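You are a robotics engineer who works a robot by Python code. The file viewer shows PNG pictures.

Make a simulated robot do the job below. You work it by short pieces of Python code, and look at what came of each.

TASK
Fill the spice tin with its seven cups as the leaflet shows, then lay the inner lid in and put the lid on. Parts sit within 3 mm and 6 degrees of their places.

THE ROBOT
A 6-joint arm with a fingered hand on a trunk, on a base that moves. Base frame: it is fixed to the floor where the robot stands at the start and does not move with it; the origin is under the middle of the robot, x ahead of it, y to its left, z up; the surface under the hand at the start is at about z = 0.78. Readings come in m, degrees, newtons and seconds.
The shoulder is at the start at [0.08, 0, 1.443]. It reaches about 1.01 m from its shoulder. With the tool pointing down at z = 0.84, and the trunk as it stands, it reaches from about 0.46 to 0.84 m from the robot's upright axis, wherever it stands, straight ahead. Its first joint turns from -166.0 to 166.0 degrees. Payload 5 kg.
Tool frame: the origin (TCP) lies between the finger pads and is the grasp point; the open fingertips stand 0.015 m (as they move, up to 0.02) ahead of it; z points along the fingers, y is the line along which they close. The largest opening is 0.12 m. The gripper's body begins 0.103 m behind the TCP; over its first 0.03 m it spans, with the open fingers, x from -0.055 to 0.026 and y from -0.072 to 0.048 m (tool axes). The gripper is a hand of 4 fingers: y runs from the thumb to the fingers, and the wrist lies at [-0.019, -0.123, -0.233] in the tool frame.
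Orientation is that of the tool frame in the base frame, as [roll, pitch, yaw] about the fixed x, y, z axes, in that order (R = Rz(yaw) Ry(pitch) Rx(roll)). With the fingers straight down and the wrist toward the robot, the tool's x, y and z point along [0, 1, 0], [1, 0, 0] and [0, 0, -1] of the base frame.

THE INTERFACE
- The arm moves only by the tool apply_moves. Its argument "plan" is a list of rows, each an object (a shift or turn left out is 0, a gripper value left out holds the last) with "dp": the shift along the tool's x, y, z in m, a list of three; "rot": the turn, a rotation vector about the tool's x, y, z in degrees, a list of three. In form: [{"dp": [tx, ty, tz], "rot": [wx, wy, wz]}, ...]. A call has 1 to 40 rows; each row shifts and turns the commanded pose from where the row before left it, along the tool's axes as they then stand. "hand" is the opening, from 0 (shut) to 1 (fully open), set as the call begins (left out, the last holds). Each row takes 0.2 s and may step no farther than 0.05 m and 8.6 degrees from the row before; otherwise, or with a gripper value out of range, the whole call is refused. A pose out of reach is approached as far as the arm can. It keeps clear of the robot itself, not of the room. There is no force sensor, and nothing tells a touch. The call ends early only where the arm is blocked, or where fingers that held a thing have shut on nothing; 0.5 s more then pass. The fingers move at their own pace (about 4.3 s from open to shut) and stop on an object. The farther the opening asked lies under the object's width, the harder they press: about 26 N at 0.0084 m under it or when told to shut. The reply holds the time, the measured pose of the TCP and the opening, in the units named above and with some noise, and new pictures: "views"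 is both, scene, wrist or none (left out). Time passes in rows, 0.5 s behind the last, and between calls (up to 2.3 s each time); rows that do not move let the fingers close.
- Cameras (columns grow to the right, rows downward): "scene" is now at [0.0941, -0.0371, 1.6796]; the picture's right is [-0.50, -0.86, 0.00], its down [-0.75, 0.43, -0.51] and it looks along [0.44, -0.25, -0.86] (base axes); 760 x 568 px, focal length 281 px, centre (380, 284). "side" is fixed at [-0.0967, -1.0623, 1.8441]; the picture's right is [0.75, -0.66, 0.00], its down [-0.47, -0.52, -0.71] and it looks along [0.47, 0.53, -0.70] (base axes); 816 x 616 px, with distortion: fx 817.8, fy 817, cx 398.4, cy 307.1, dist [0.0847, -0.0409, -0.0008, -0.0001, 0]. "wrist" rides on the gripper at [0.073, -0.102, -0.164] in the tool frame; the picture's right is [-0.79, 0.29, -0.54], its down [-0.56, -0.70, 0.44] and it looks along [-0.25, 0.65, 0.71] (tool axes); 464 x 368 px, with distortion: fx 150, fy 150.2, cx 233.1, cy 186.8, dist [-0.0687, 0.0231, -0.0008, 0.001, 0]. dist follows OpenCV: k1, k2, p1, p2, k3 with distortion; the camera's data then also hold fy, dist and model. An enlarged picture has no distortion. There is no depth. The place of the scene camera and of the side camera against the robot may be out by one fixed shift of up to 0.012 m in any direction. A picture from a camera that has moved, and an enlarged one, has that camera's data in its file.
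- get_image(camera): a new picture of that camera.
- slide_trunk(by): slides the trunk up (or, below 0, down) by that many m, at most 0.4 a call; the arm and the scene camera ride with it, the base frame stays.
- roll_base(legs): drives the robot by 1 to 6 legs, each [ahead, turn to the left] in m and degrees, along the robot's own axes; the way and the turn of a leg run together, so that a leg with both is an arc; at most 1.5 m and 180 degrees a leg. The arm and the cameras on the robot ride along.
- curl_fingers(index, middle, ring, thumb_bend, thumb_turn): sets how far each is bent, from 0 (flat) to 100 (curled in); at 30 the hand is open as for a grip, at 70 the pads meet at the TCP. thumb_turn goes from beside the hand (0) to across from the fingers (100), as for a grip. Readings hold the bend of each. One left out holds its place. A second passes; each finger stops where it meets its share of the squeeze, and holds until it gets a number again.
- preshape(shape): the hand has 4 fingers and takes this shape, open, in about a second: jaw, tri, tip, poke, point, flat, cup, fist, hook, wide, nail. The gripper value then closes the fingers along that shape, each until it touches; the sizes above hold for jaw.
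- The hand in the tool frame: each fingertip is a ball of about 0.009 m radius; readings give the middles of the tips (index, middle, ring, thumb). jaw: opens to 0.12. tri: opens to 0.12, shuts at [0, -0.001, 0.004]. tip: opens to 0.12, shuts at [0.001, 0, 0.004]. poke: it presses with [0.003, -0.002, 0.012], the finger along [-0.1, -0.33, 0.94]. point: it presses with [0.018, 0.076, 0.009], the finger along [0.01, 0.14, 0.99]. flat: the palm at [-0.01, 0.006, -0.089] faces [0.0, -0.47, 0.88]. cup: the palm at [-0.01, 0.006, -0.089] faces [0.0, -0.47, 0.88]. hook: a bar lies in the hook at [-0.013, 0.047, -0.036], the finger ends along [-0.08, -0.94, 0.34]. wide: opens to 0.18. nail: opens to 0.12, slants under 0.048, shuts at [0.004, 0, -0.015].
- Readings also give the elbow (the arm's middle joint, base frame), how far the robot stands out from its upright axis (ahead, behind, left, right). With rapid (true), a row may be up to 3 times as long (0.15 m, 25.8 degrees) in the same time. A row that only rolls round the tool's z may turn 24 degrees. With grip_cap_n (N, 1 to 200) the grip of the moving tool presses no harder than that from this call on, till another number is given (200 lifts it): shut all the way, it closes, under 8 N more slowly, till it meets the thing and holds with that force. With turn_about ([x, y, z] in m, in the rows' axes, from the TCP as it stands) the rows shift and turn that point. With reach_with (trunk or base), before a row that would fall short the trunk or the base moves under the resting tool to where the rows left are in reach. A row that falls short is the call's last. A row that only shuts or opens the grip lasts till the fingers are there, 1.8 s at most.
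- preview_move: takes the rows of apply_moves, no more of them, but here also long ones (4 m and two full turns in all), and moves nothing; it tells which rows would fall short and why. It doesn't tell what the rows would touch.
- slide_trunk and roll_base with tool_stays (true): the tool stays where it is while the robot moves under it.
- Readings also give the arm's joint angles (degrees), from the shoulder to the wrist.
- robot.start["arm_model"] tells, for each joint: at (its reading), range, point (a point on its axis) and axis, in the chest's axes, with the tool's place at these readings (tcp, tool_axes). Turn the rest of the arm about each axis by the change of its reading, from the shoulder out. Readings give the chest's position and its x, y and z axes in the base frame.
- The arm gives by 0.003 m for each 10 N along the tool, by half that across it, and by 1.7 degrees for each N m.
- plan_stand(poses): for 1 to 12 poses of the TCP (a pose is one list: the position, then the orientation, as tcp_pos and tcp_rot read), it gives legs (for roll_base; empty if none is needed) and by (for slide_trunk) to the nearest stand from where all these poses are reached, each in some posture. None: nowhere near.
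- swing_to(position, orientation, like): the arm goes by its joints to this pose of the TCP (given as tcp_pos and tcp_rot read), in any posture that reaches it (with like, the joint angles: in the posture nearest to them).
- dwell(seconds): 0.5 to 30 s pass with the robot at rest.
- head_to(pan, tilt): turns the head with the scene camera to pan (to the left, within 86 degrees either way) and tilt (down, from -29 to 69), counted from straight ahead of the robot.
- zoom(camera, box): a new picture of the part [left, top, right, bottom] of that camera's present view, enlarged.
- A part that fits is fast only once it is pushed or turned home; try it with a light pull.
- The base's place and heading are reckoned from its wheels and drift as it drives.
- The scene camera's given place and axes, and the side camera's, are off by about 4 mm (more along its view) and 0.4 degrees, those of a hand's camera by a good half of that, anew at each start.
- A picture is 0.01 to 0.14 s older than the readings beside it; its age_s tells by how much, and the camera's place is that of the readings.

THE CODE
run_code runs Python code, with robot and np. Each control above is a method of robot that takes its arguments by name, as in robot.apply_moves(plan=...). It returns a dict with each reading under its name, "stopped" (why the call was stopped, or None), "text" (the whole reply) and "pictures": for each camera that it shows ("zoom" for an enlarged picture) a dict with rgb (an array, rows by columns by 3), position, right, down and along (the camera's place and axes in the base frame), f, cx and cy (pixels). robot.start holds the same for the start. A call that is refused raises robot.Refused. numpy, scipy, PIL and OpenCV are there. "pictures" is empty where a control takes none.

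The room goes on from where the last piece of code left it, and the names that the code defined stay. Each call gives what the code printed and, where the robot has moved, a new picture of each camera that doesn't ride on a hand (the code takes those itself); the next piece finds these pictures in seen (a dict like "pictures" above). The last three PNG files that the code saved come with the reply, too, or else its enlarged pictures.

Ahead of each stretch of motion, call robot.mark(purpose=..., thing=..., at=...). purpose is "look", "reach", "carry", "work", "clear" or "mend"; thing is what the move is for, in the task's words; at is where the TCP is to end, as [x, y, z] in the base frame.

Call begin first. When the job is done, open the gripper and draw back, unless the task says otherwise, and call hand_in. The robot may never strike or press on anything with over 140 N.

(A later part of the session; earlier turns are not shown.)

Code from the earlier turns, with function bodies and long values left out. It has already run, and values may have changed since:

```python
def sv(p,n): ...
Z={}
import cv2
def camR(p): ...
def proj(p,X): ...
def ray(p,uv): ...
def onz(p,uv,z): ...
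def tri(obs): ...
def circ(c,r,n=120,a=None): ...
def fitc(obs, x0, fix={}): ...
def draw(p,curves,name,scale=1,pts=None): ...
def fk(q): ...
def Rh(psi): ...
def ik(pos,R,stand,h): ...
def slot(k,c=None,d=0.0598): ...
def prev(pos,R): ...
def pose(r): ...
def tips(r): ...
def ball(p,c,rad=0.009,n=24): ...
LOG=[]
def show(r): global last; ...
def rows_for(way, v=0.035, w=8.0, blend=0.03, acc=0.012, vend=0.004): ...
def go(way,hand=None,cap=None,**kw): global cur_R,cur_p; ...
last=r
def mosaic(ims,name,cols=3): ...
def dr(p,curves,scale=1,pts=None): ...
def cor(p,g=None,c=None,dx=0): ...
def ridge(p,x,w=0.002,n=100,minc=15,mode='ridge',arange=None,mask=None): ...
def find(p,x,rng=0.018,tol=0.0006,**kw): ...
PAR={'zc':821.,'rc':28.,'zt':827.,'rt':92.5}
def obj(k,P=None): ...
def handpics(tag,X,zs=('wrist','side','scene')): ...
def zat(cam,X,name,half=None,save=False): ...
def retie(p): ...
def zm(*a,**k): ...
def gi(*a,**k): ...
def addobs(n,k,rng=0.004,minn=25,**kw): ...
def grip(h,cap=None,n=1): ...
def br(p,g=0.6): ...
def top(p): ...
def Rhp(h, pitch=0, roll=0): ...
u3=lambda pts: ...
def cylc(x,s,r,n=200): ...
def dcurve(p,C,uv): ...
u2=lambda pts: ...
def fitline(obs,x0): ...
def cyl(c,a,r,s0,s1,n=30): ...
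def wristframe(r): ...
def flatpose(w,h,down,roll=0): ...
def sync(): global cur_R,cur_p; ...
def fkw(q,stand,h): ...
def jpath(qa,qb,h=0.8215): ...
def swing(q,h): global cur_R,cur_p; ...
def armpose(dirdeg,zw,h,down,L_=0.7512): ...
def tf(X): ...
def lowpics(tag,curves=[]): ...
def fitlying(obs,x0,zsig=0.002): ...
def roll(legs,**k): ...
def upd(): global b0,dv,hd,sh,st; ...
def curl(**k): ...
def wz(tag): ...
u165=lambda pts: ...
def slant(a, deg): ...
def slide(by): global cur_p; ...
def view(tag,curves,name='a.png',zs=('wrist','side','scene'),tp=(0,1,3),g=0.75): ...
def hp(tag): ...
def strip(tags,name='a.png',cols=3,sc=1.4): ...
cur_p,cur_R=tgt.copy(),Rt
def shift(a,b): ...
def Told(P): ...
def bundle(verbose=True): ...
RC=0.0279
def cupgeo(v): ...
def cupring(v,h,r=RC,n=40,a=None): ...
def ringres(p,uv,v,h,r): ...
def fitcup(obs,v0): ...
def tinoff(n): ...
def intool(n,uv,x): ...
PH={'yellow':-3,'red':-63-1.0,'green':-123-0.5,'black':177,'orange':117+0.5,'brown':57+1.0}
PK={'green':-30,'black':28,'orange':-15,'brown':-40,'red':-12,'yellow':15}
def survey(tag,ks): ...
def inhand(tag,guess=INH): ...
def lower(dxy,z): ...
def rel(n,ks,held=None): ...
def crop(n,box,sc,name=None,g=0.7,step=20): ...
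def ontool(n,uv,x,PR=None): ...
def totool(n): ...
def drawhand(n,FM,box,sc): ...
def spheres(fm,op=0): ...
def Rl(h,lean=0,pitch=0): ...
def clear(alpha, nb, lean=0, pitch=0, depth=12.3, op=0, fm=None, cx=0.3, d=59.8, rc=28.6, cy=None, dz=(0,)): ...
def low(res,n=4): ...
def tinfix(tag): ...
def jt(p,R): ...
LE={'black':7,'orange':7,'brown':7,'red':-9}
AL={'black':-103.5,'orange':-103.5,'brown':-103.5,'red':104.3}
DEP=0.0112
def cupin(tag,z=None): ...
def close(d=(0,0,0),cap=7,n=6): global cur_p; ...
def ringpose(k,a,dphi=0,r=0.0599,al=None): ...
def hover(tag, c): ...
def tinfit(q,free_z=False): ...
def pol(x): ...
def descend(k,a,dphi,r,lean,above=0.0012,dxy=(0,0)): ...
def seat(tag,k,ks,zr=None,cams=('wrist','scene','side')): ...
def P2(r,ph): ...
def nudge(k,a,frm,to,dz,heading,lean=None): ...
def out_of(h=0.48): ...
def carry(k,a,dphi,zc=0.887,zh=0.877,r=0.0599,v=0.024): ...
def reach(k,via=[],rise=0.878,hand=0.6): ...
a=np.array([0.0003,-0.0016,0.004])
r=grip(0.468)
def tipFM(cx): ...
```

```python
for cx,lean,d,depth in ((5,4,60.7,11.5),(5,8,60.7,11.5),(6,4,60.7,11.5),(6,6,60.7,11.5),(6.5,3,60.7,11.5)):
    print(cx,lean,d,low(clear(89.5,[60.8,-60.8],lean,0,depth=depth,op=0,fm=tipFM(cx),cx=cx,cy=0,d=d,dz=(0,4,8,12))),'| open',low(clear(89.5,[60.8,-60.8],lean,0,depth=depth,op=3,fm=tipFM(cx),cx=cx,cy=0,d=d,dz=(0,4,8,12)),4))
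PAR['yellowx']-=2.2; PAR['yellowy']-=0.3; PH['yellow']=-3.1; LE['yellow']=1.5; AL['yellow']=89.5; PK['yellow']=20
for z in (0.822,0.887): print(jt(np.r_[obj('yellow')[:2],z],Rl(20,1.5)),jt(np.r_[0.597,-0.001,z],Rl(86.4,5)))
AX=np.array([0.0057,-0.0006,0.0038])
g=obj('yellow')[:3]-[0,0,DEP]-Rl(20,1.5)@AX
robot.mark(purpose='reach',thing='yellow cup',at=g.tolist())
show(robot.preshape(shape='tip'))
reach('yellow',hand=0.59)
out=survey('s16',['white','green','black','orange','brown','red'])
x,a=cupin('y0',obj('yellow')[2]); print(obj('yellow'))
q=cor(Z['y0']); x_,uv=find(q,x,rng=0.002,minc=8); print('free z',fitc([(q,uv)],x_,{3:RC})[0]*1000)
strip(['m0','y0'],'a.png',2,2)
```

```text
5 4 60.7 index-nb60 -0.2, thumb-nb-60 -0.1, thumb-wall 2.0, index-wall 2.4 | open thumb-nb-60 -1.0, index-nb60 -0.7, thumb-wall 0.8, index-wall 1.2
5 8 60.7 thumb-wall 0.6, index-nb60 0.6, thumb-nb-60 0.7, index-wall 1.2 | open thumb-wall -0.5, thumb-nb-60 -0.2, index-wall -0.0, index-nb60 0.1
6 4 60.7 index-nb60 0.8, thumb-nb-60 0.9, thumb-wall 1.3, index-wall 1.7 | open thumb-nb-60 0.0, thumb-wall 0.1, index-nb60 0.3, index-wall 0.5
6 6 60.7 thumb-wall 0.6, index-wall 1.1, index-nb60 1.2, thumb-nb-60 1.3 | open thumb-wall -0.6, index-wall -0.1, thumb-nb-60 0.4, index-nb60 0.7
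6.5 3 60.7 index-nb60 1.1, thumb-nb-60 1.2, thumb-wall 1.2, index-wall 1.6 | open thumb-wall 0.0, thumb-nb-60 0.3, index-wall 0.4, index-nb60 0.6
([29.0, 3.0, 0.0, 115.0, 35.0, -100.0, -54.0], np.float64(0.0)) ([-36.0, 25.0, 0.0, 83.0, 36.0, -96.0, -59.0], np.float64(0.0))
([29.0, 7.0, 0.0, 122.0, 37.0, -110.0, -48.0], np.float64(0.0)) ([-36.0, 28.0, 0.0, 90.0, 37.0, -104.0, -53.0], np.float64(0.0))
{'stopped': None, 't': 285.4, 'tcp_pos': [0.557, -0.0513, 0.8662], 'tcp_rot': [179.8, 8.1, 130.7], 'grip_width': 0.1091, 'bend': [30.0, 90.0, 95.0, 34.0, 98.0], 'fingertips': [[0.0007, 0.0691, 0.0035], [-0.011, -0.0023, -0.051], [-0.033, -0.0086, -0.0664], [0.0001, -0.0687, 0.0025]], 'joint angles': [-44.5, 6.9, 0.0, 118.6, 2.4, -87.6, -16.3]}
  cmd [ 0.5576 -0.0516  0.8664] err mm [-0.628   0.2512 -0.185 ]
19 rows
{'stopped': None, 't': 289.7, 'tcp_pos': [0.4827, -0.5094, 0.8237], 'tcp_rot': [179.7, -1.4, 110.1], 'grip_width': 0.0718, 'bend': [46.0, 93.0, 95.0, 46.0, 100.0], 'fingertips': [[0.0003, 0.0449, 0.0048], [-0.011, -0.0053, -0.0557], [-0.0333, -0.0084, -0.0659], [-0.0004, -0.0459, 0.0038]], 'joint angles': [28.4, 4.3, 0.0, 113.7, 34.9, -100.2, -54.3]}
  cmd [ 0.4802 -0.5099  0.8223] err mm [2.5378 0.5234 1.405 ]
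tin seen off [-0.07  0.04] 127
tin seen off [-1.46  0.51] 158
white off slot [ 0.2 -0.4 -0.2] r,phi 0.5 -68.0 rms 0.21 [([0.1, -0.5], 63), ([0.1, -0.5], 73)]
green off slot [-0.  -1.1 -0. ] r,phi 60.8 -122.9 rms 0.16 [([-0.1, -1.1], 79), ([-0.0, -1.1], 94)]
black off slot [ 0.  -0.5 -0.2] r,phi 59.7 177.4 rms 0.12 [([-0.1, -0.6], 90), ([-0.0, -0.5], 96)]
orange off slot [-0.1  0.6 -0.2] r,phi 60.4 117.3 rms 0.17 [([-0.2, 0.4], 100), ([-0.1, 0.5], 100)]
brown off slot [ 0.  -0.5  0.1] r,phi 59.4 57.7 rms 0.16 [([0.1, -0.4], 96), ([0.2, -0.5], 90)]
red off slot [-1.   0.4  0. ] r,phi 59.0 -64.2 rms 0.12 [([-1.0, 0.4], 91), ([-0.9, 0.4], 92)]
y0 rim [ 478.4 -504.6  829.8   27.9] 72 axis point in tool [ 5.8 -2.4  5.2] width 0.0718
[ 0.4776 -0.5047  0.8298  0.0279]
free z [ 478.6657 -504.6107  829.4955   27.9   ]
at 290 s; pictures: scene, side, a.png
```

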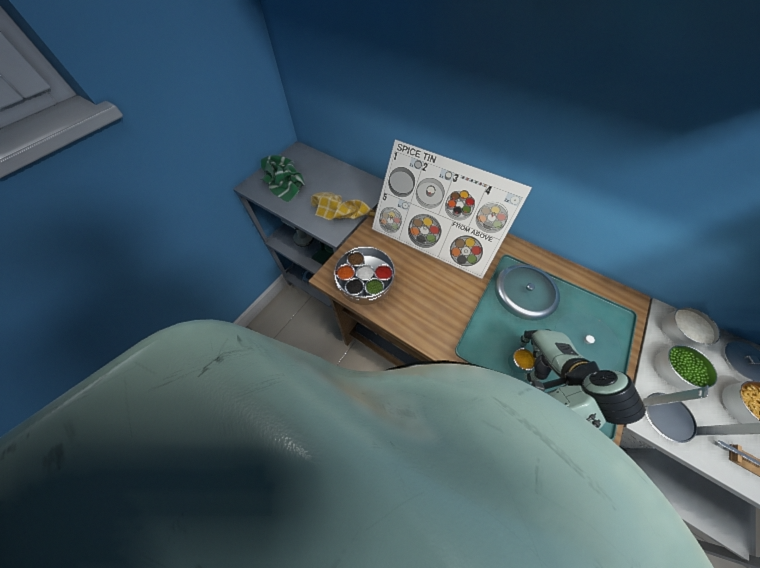

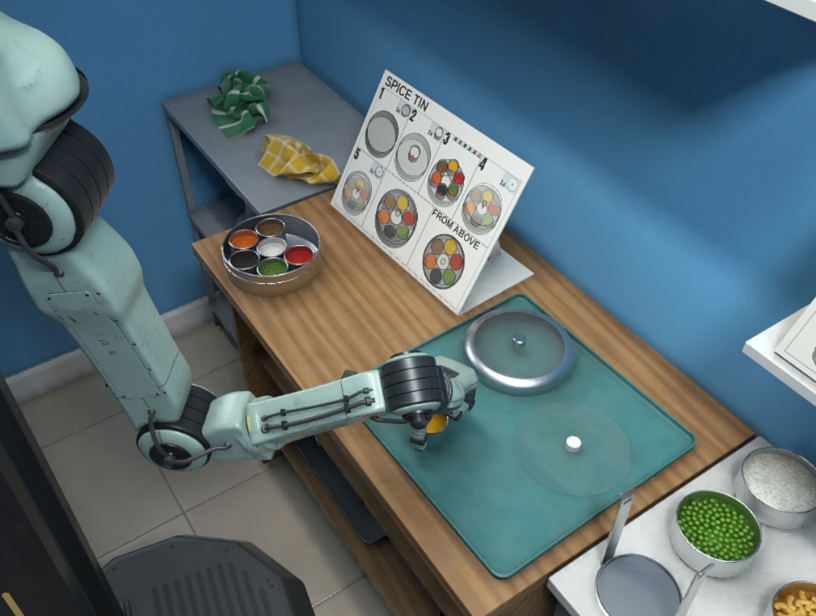

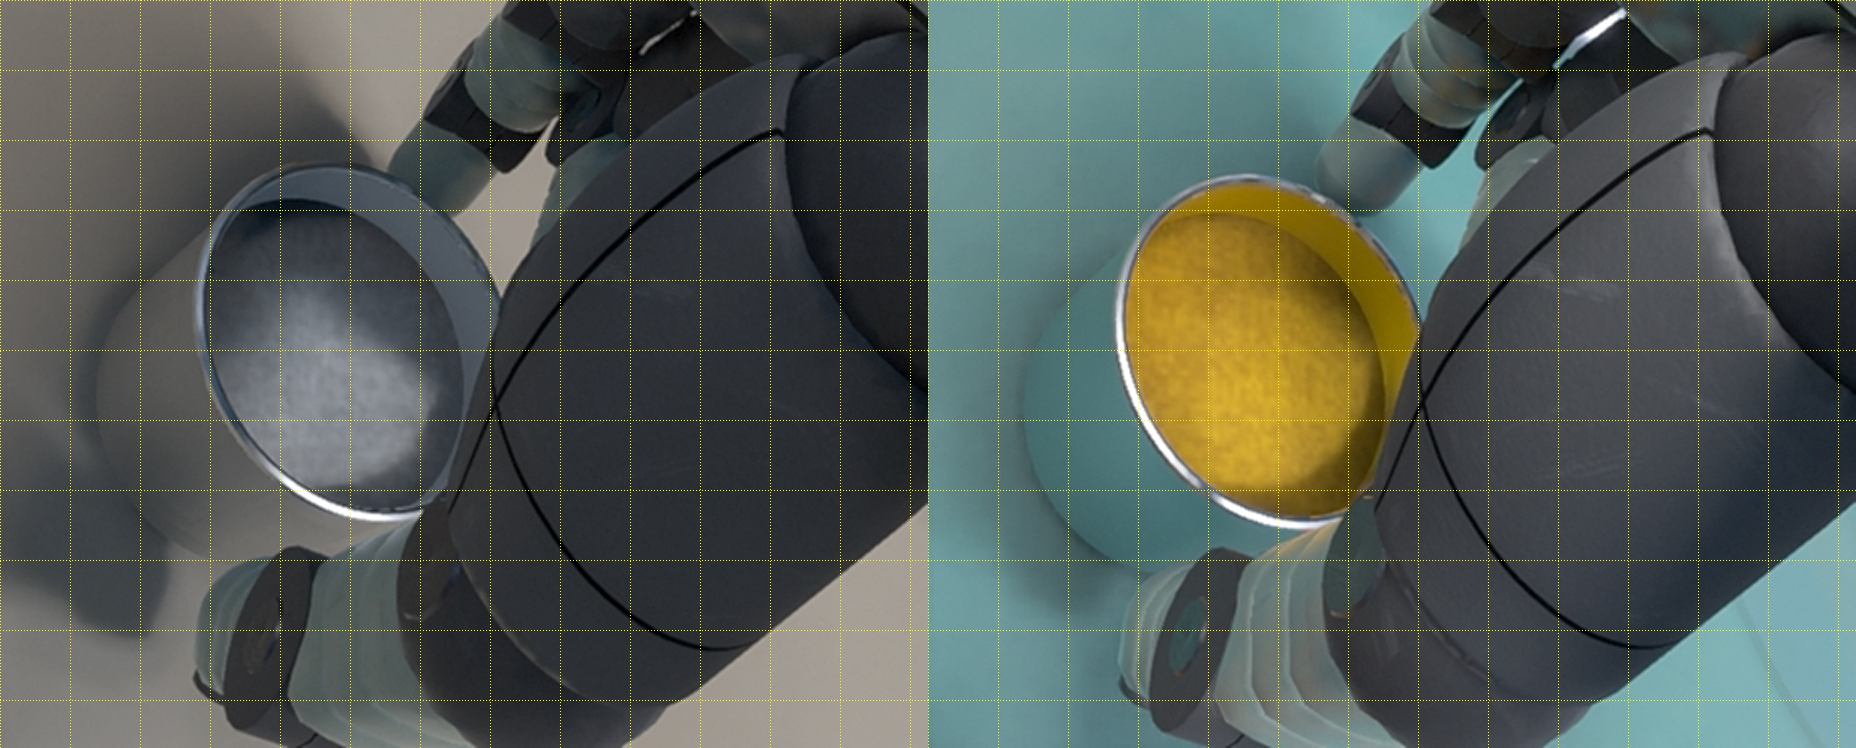

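```python
go([(cur_p+cur_R@np.array([0.0001,-0.0018,0.0019]),cur_R)],hand=0.53,v=0.0015,acc=0.004,vend=0.002)
x,a=cupin('y0b',obj('yellow')[2])
q=cor(Z['y0b']); x_,uv=find(q,x,rng=0.002,minc=8); print('free z',fitc([(q,uv)],x_,{3:RC})[0]*1000)
strip(['m0','y0b'],'a.png',2,2)
```

```text
2 rows
{'stopped': None, 't': 290.5, 'tcp_pos': [0.4788, -0.5094, 0.8214], 'tcp_rot': [179.7, -1.4, 110.1], 'grip_width': 0.0637, 'bend': [48.0, 93.0, 95.0, 48.0, 100.0], 'fingertips': [[0.0, 0.0408, 0.0053], [-0.011, -0.0053, -0.0557], [-0.0328, -0.0081, -0.0653], [0.0004, -0.0412, 0.0048]], 'joint angles': [28.8, 4.0, 0.0, 113.7, 35.0, -100.1, -54.7]}
  cmd [ 0.4784 -0.5104  0.8204] err mm [0.3805 0.9984 1.0017]
y0b rim [ 477.4 -504.   829.8   27.9] 66 axis point in tool [5.4 0.5 2.9] width 0.0637
free z [ 477.4805 -504.0427  829.7243   27.9   ]
at 290 s; pictures: scene, side, a.png
```

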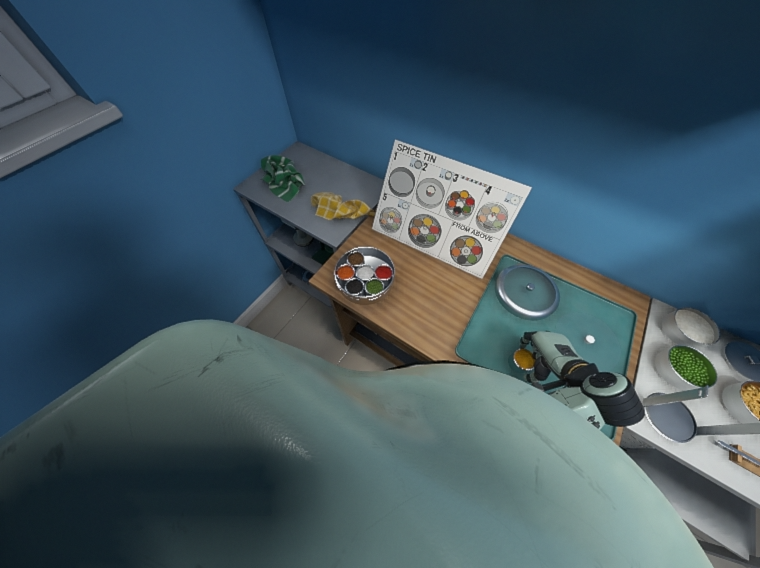

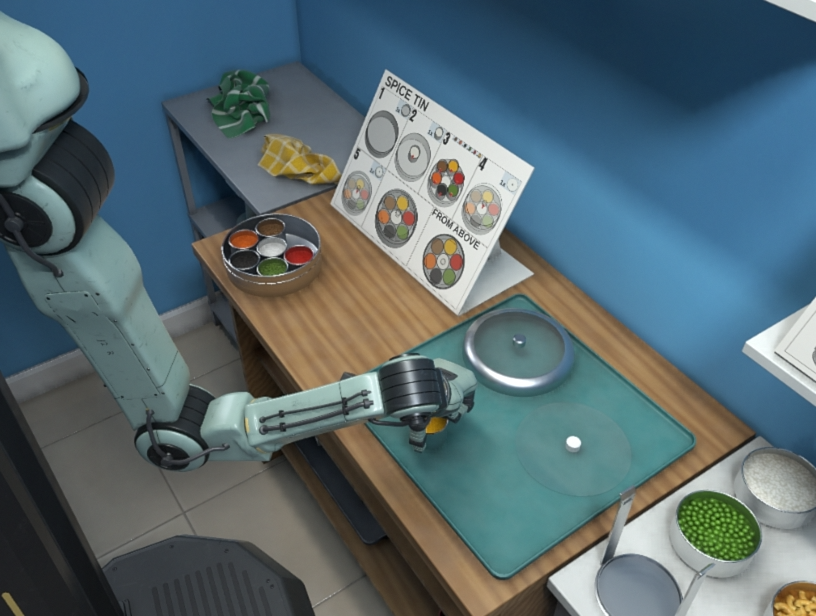

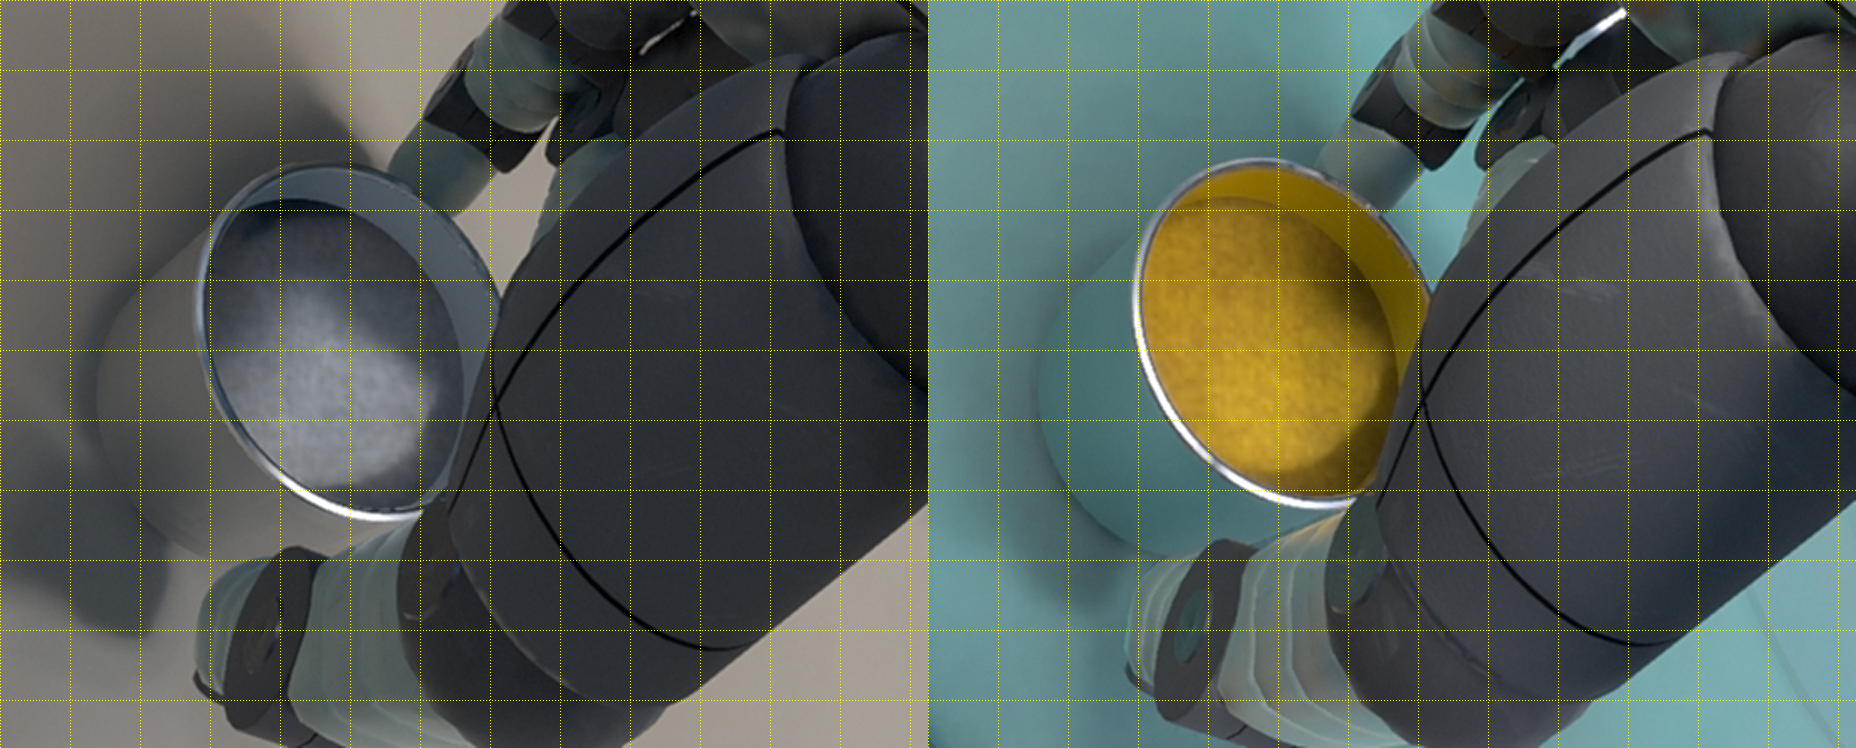

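```python
close((0,0,0),cap=6,n=4)
x,a=cupin('y1',obj('yellow')[2])
if 0.049<last['grip_width']<0.0535:
    robot.mark(purpose='carry',thing='yellow cup',at=ringpose('yellow',a)[0].tolist())
    go([(cur_p+[0,0,0.011],cur_R)],v=0.004,acc=0.0015,vend=0.002)
    x2,a2=cupin('y1b',(pose(last)[0]+pose(last)[1]@a)[2]+DEP)
    strip(['y0b','y1','y1b'],'a.png',3)
```

```text
{'stopped': None, 't': 292.5, 'tcp_pos': [0.4788, -0.5096, 0.8214], 'tcp_rot': [179.8, -1.4, 110.1], 'grip_width': 0.052, 'bend': [53.0, 100.0, 100.0, 52.0, 100.0], 'fingertips': [[-0.0002, 0.0333, 0.0043], [-0.0106, -0.0037, -0.068], [-0.0329, -0.0067, -0.0768], [-0.0003, -0.0354, 0.0034]], 'joint angles': [28.8, 4.0, 0.0, 113.7, 35.0, -100.2, -54.7]}
  cmd [ 0.4784 -0.5104  0.8204] err mm [0.3805 0.7984 1.0017]
y1 rim [ 475.2 -504.1  829.8   27.9] 60 axis point in tool [ 6.3 -1.5  2.9] width 0.052
5 rows
{'stopped': None, 't': 293.8, 'tcp_pos': [0.4801, -0.5113, 0.8325], 'tcp_rot': [179.7, -1.4, 110.1], 'grip_width': 0.0515, 'bend': [53.0, 100.0, 100.0, 52.0, 100.0], 'fingertips': [[-0.0002, 0.0333, 0.0043], [-0.0103, -0.003, -0.0684], [-0.0339, -0.005, -0.0784], [-0.0003, -0.0354, 0.0034]], 'joint angles': [28.8, 4.5, 0.0, 115.0, 35.2, -101.6, -53.7]}
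  cmd [ 0.4784 -0.5104  0.8314] err mm [ 1.6805 -0.9016  1.1017]
y1b rim [ 474.9 -505.3  840.9   27.9] 62 axis point in tool [ 7.4 -2.8  2.9] width 0.0515
at 294 s; pictures: scene, side, a.png
```

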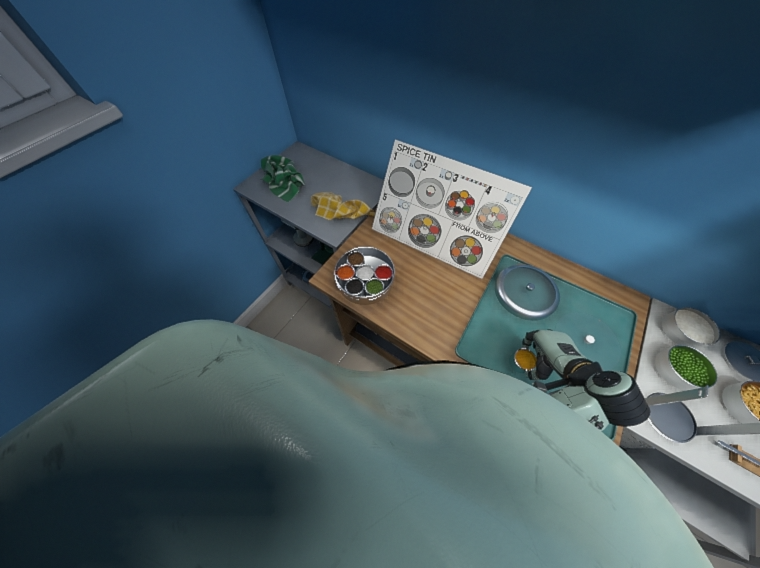

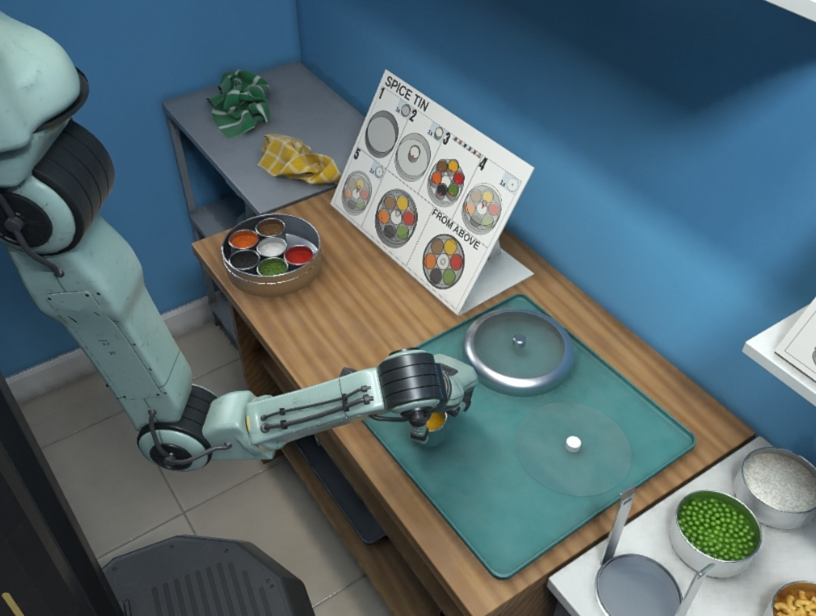

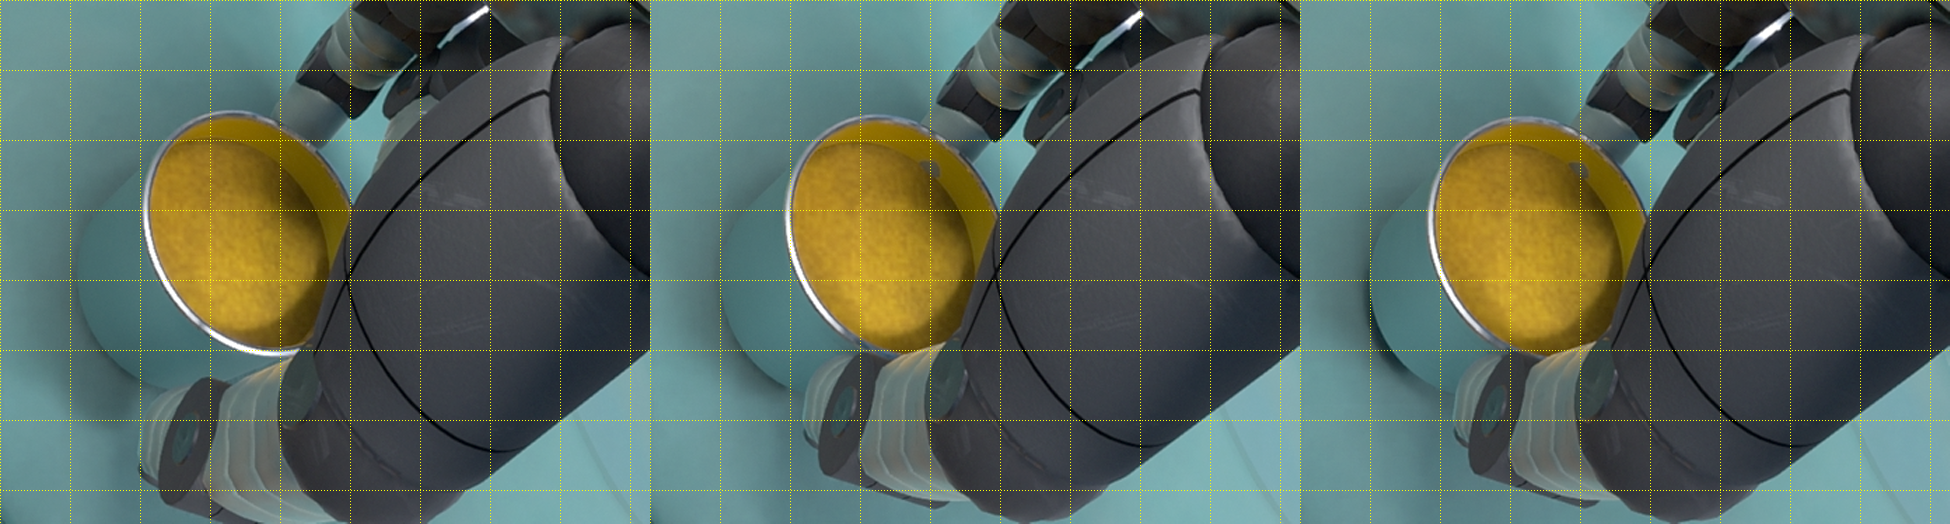

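```python
go([(np.array([0.507,-0.395,cur_p[2]+0.002]),Rl(38,3.5))],v=0.02,acc=0.006,vend=0.004)
x2,a2=cupin('y1c',(pose(last)[0]+pose(last)[1]@a)[2]+DEP)
mosaic([crop(n,[30,60,280,310],2.6,g=0.65) for n in('y1','y1b','y1c')],'a.png',3)
```

```text
10 rows
{'stopped': None, 't': 296.0, 'tcp_pos': [0.5079, -0.3937, 0.8341], 'tcp_rot': [179.8, -3.0, 128.1], 'grip_width': 0.0515, 'bend': [53.0, 100.0, 100.0, 52.0, 100.0], 'fingertips': [[-0.0002, 0.0333, 0.0043], [-0.0103, -0.003, -0.0684], [-0.0339, -0.005, -0.0784], [-0.0003, -0.0354, 0.0034]], 'joint angles': [13.9, 3.9, 0.0, 116.1, 37.1, -104.7, -54.5]}
  cmd [ 0.507  -0.395   0.8334] err mm [0.9    1.3    0.7017]
y1c rim [ 501.5 -389.7  842.7   27.9] 61 axis point in tool [ 7.  -2.5  2.9] width 0.0515
at 296 s; pictures: scene, side, a.png
```

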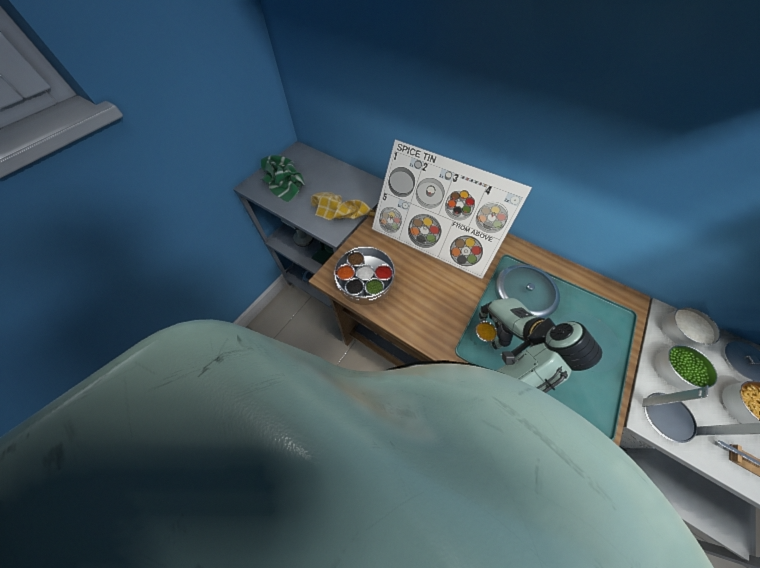

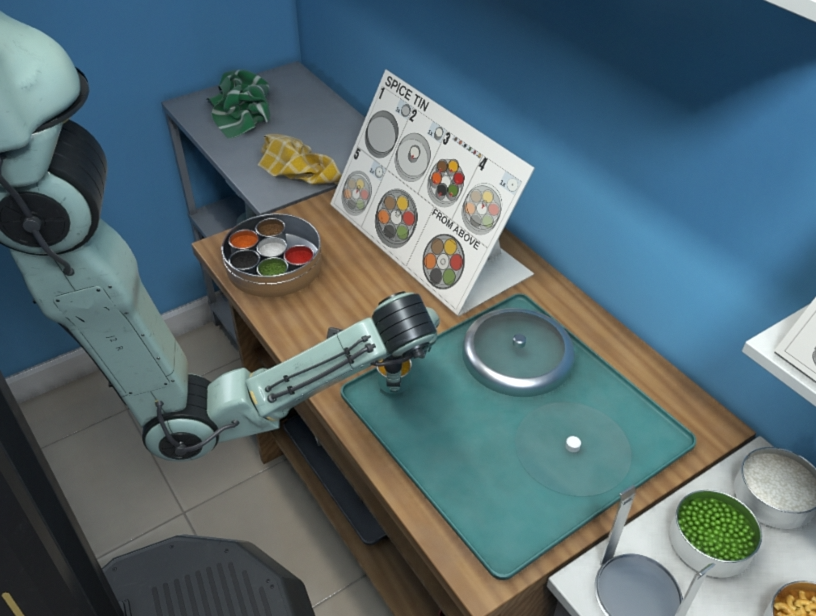

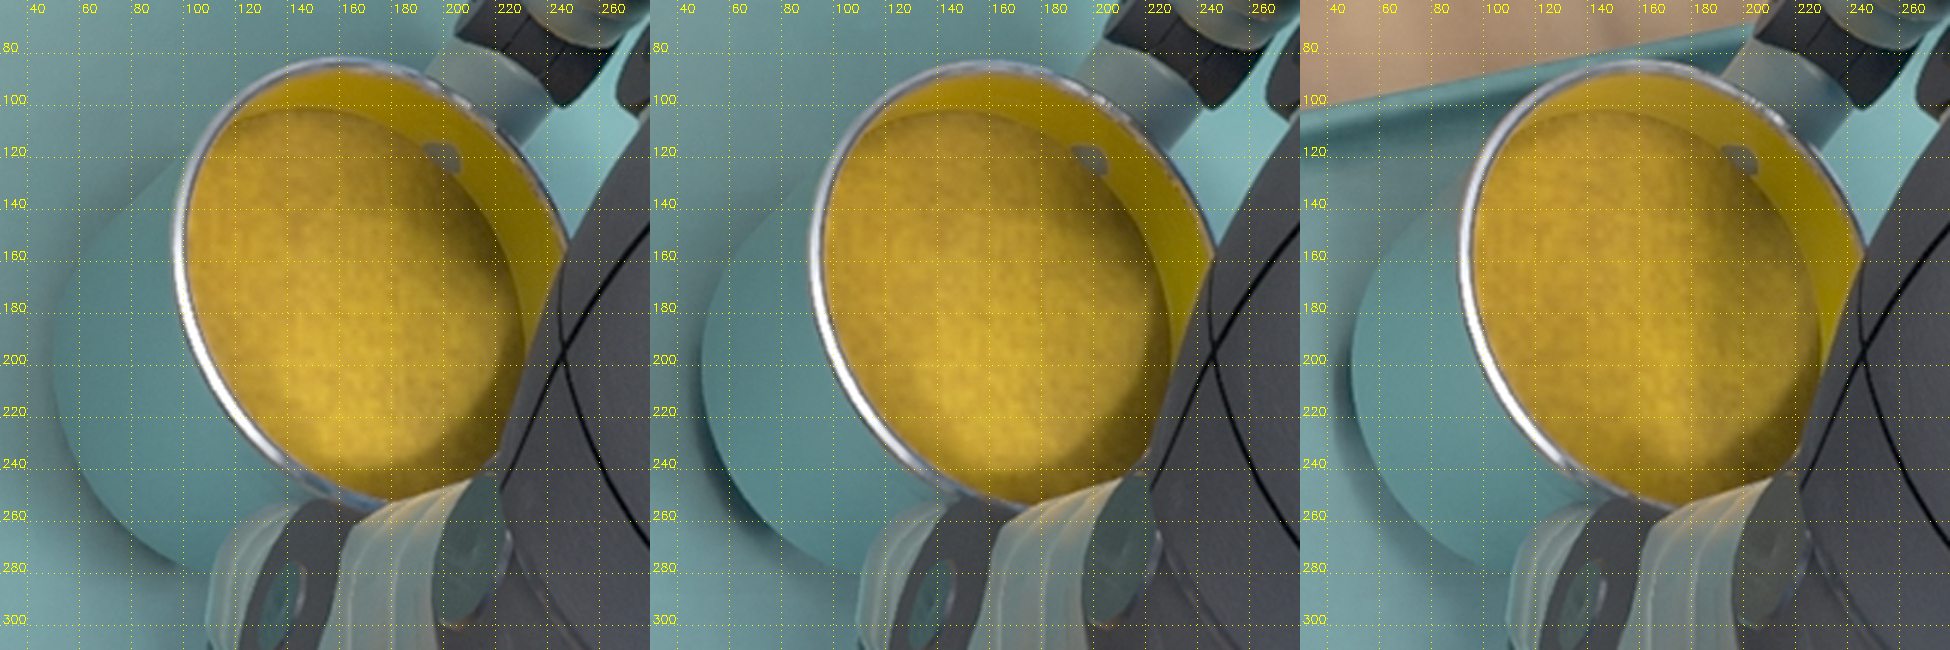

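```python
a=np.array([0.0068,-0.002,0.0031]); LE['yellow']=3.5
g,R,c=ringpose('yellow',a,0,0.0602)
robot.mark(purpose='carry',thing='yellow cup',at=g.tolist())
way=[(np.array([0.511,-0.378,0.872]),Rl(41,3.5)),(np.array([0.555,-0.19,0.886]),Rl(64,3.5)),(np.r_[g[:2],0.885],R),(np.r_[g[:2],0.876],R)]
go(way,v=0.022,blend=[0.02,0.08,0.02],acc=0.005,vend=0.0015)
hover('y2',c); mosaic([crop(n,[30,60,280,310],2.6,g=0.65) for n in('y1','y1c','y2')],'a.png',3)
```

```text
25 rows
{'stopped': None, 't': 301.2, 'tcp_pos': [0.5988, 0.001, 0.8754], 'tcp_rot': [-179.7, -3.4, 176.3], 'grip_width': 0.0511, 'bend': [53.0, 100.0, 100.0, 52.0, 100.0], 'fingertips': [[-0.0012, 0.0342, 0.0056], [-0.0103, -0.003, -0.0684], [-0.0339, -0.005, -0.0784], [-0.001, -0.034, 0.0029]], 'joint angles': [-36.6, 27.4, 0.0, 89.2, 35.7, -101.4, -54.7]}
  cmd [0.5982 0.     0.876 ] err mm [ 0.5781  0.9597 -0.6   ]
tin seen off by [ 1.71  0.07 -0.81] 157 0.21
y2 rim [591.8  -0.7 883.9  27.9] 64 axis point in tool [ 6.7 -2.1  3.1] width 0.0511
wrist off aim [-1.   0.8] r 59.1 phi -2.4 z 884.7
reading off aim [0.7 0.8] r 60.8 phi -2.3 z 883.9
side off aim [-3.7  1.1] r 56.4 phi -2.2 z 884.7 10 | tin moved [ 0.4 -0.5] 72
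scene off aim [-1.6  1. ] r 58.5 phi -2.2 z 884.7 81 | tin moved [-0.1  0. ] 130
at 301 s; pictures: scene, side, y2.png, a.png
```

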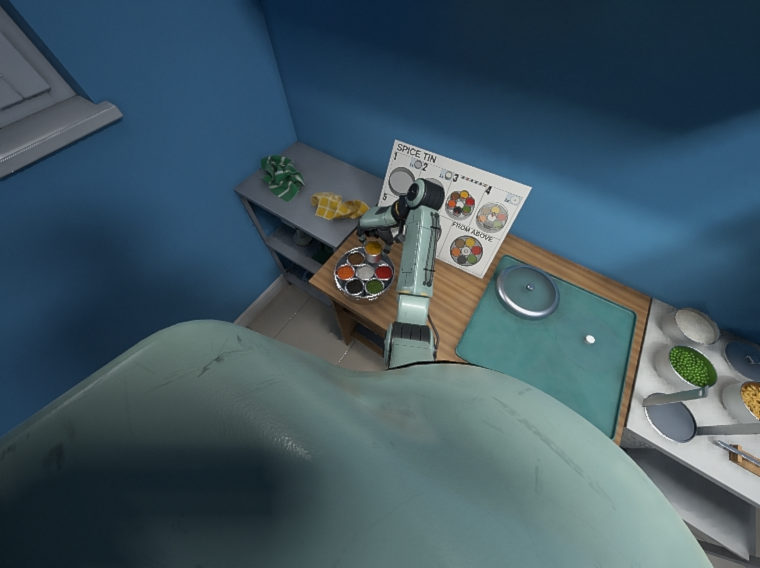

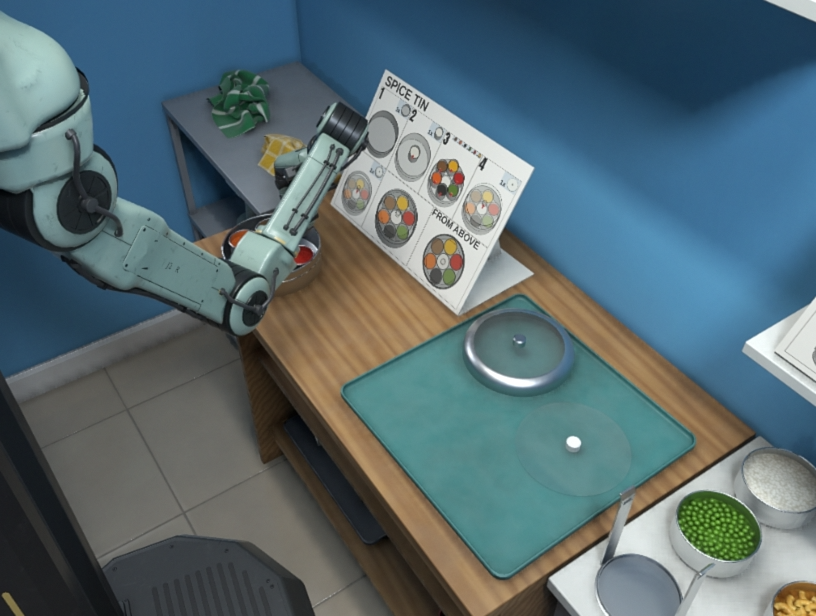

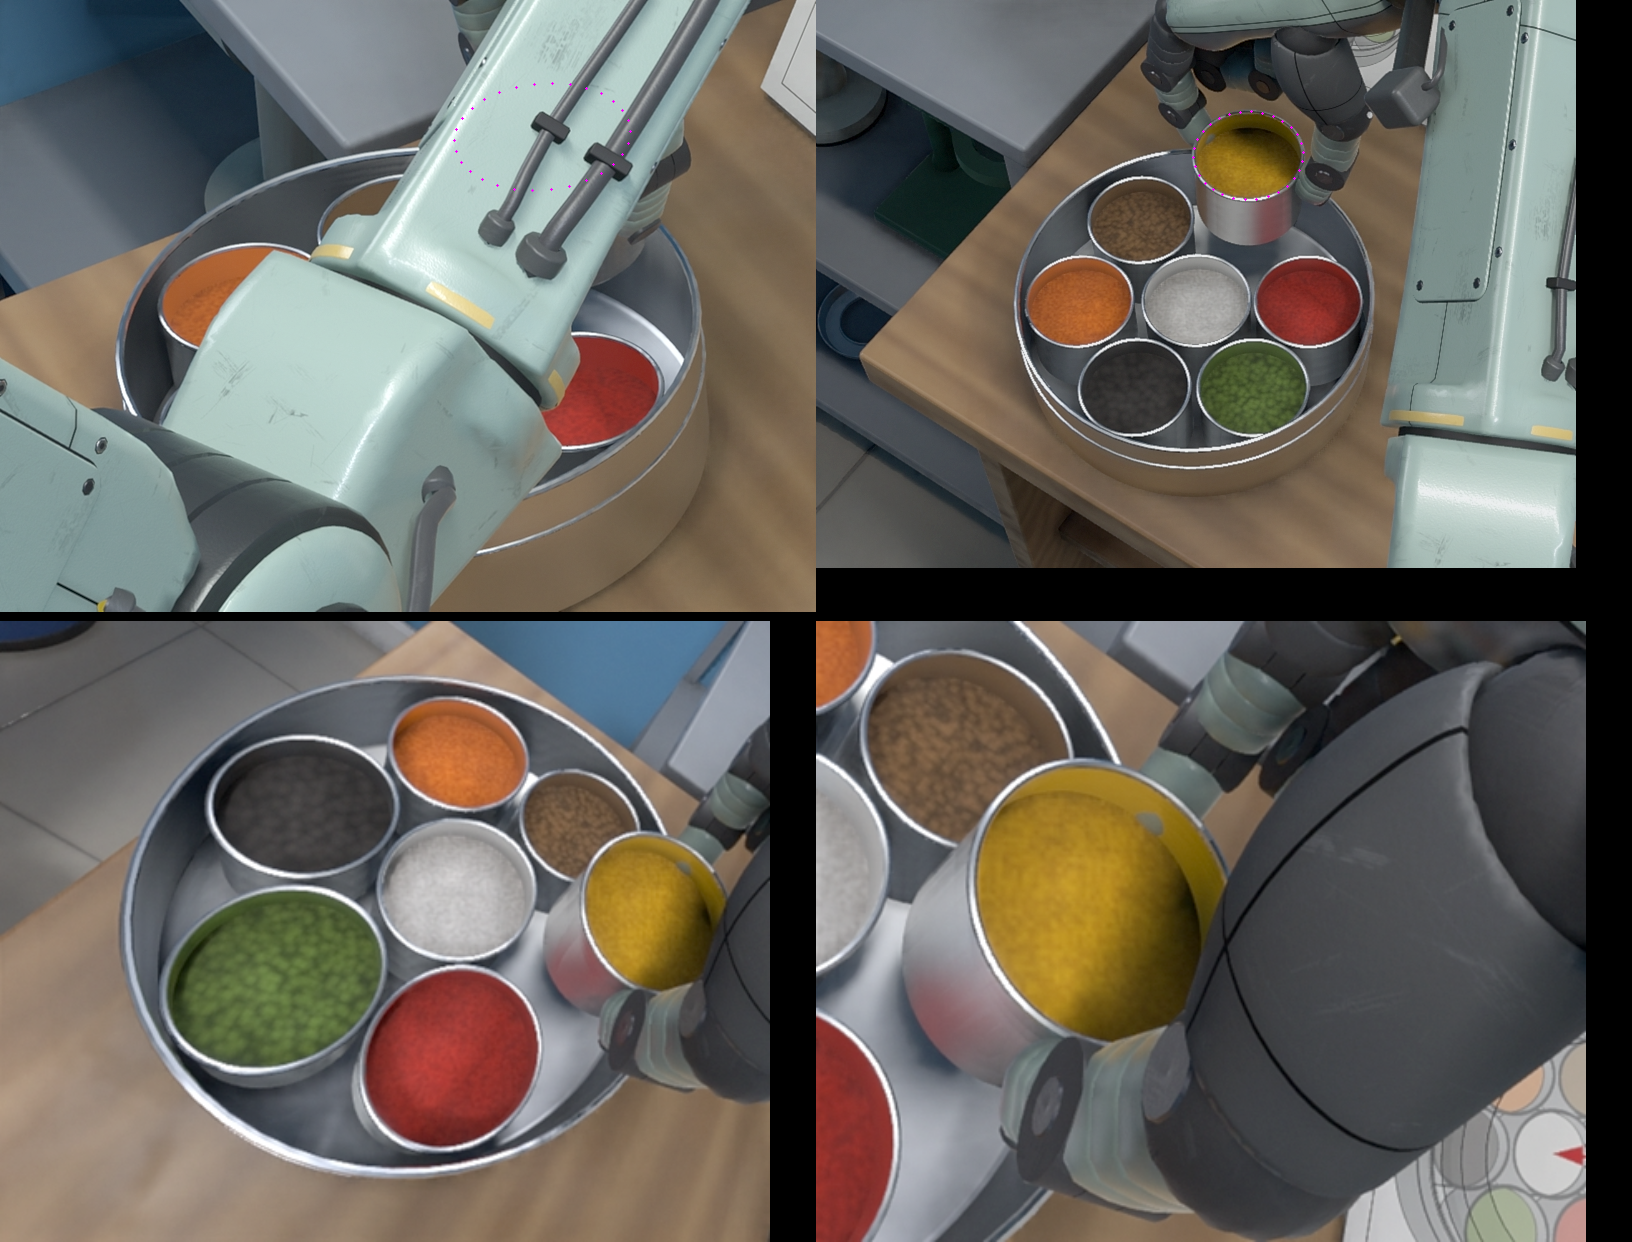

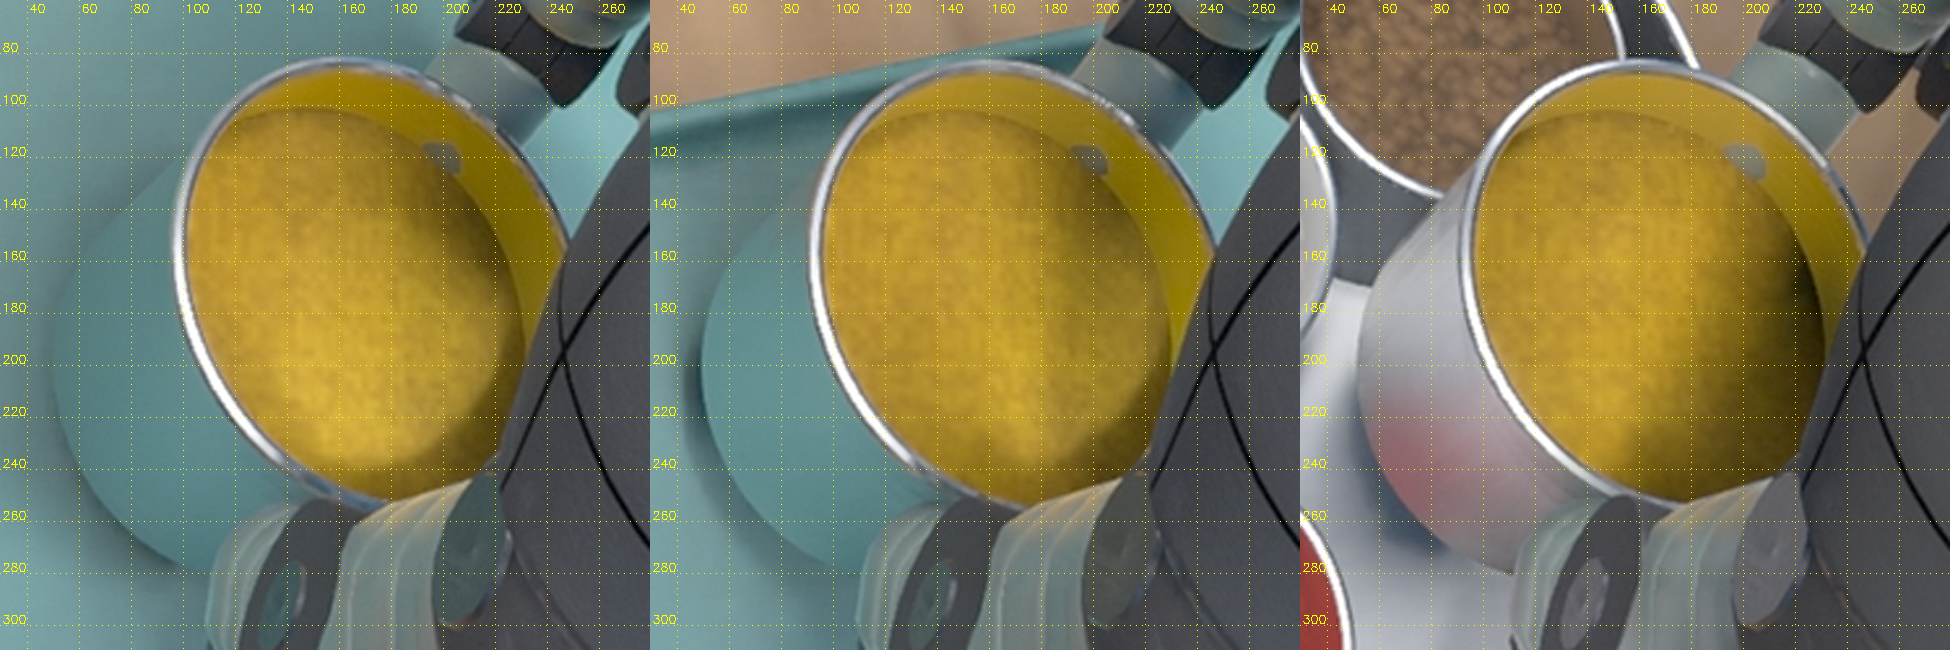

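```python
c=descend('yellow',a,0,0.0602,3.9,above=0.019,dxy=(0.9,-0.7))
p,R=pose(last); zr=p+R@a+[-0.001,0,DEP]; print(zr)
res=seat('y3','yellow',['red','brown','white'],zr,cams=('wrist','scene'))
```

```text
7 rows
{'stopped': None, 't': 303.1, 'tcp_pos': [0.5989, 0.0014, 0.8381], 'tcp_rot': [-179.7, -3.5, 176.2], 'grip_width': 0.0511, 'bend': [53.0, 100.0, 100.0, 52.0, 100.0], 'fingertips': [[-0.0012, 0.0342, 0.0056], [-0.0103, -0.003, -0.0684], [-0.0339, -0.005, -0.0784], [-0.001, -0.034, 0.0029]], 'joint angles': [-36.4, 25.9, 0.0, 85.1, 35.2, -96.8, -58.1]}
  cmd [ 0.5991 -0.0007  0.8391] err mm [-0.2404  2.0609 -1.0112]
[ 0.5908 -0.0001  0.8466]
wrist tin [ 0.5  1.8 -0.8] n153 | yellow r 60.4 phi -3.1 z 846.6 n66 | red r 59.2 phi -64.6 z 828.7 n100 | brown r 59.2 phi 57.7 z 828.7 n79 | white r 0.9 phi -127.2 z 828.7 n72
scene tin [-0.1  0.1 -0. ] n157 | yellow r 60.5 phi -2.8 z 846.6 n89 | red r 59.0 phi -64.2 z 828.7 n100 | brown r 59.5 phi 57.8 z 828.7 n97 | white r 0.5 phi -91.6 z 828.7 n81
at 303 s; pictures: scene, side, y3.png
```

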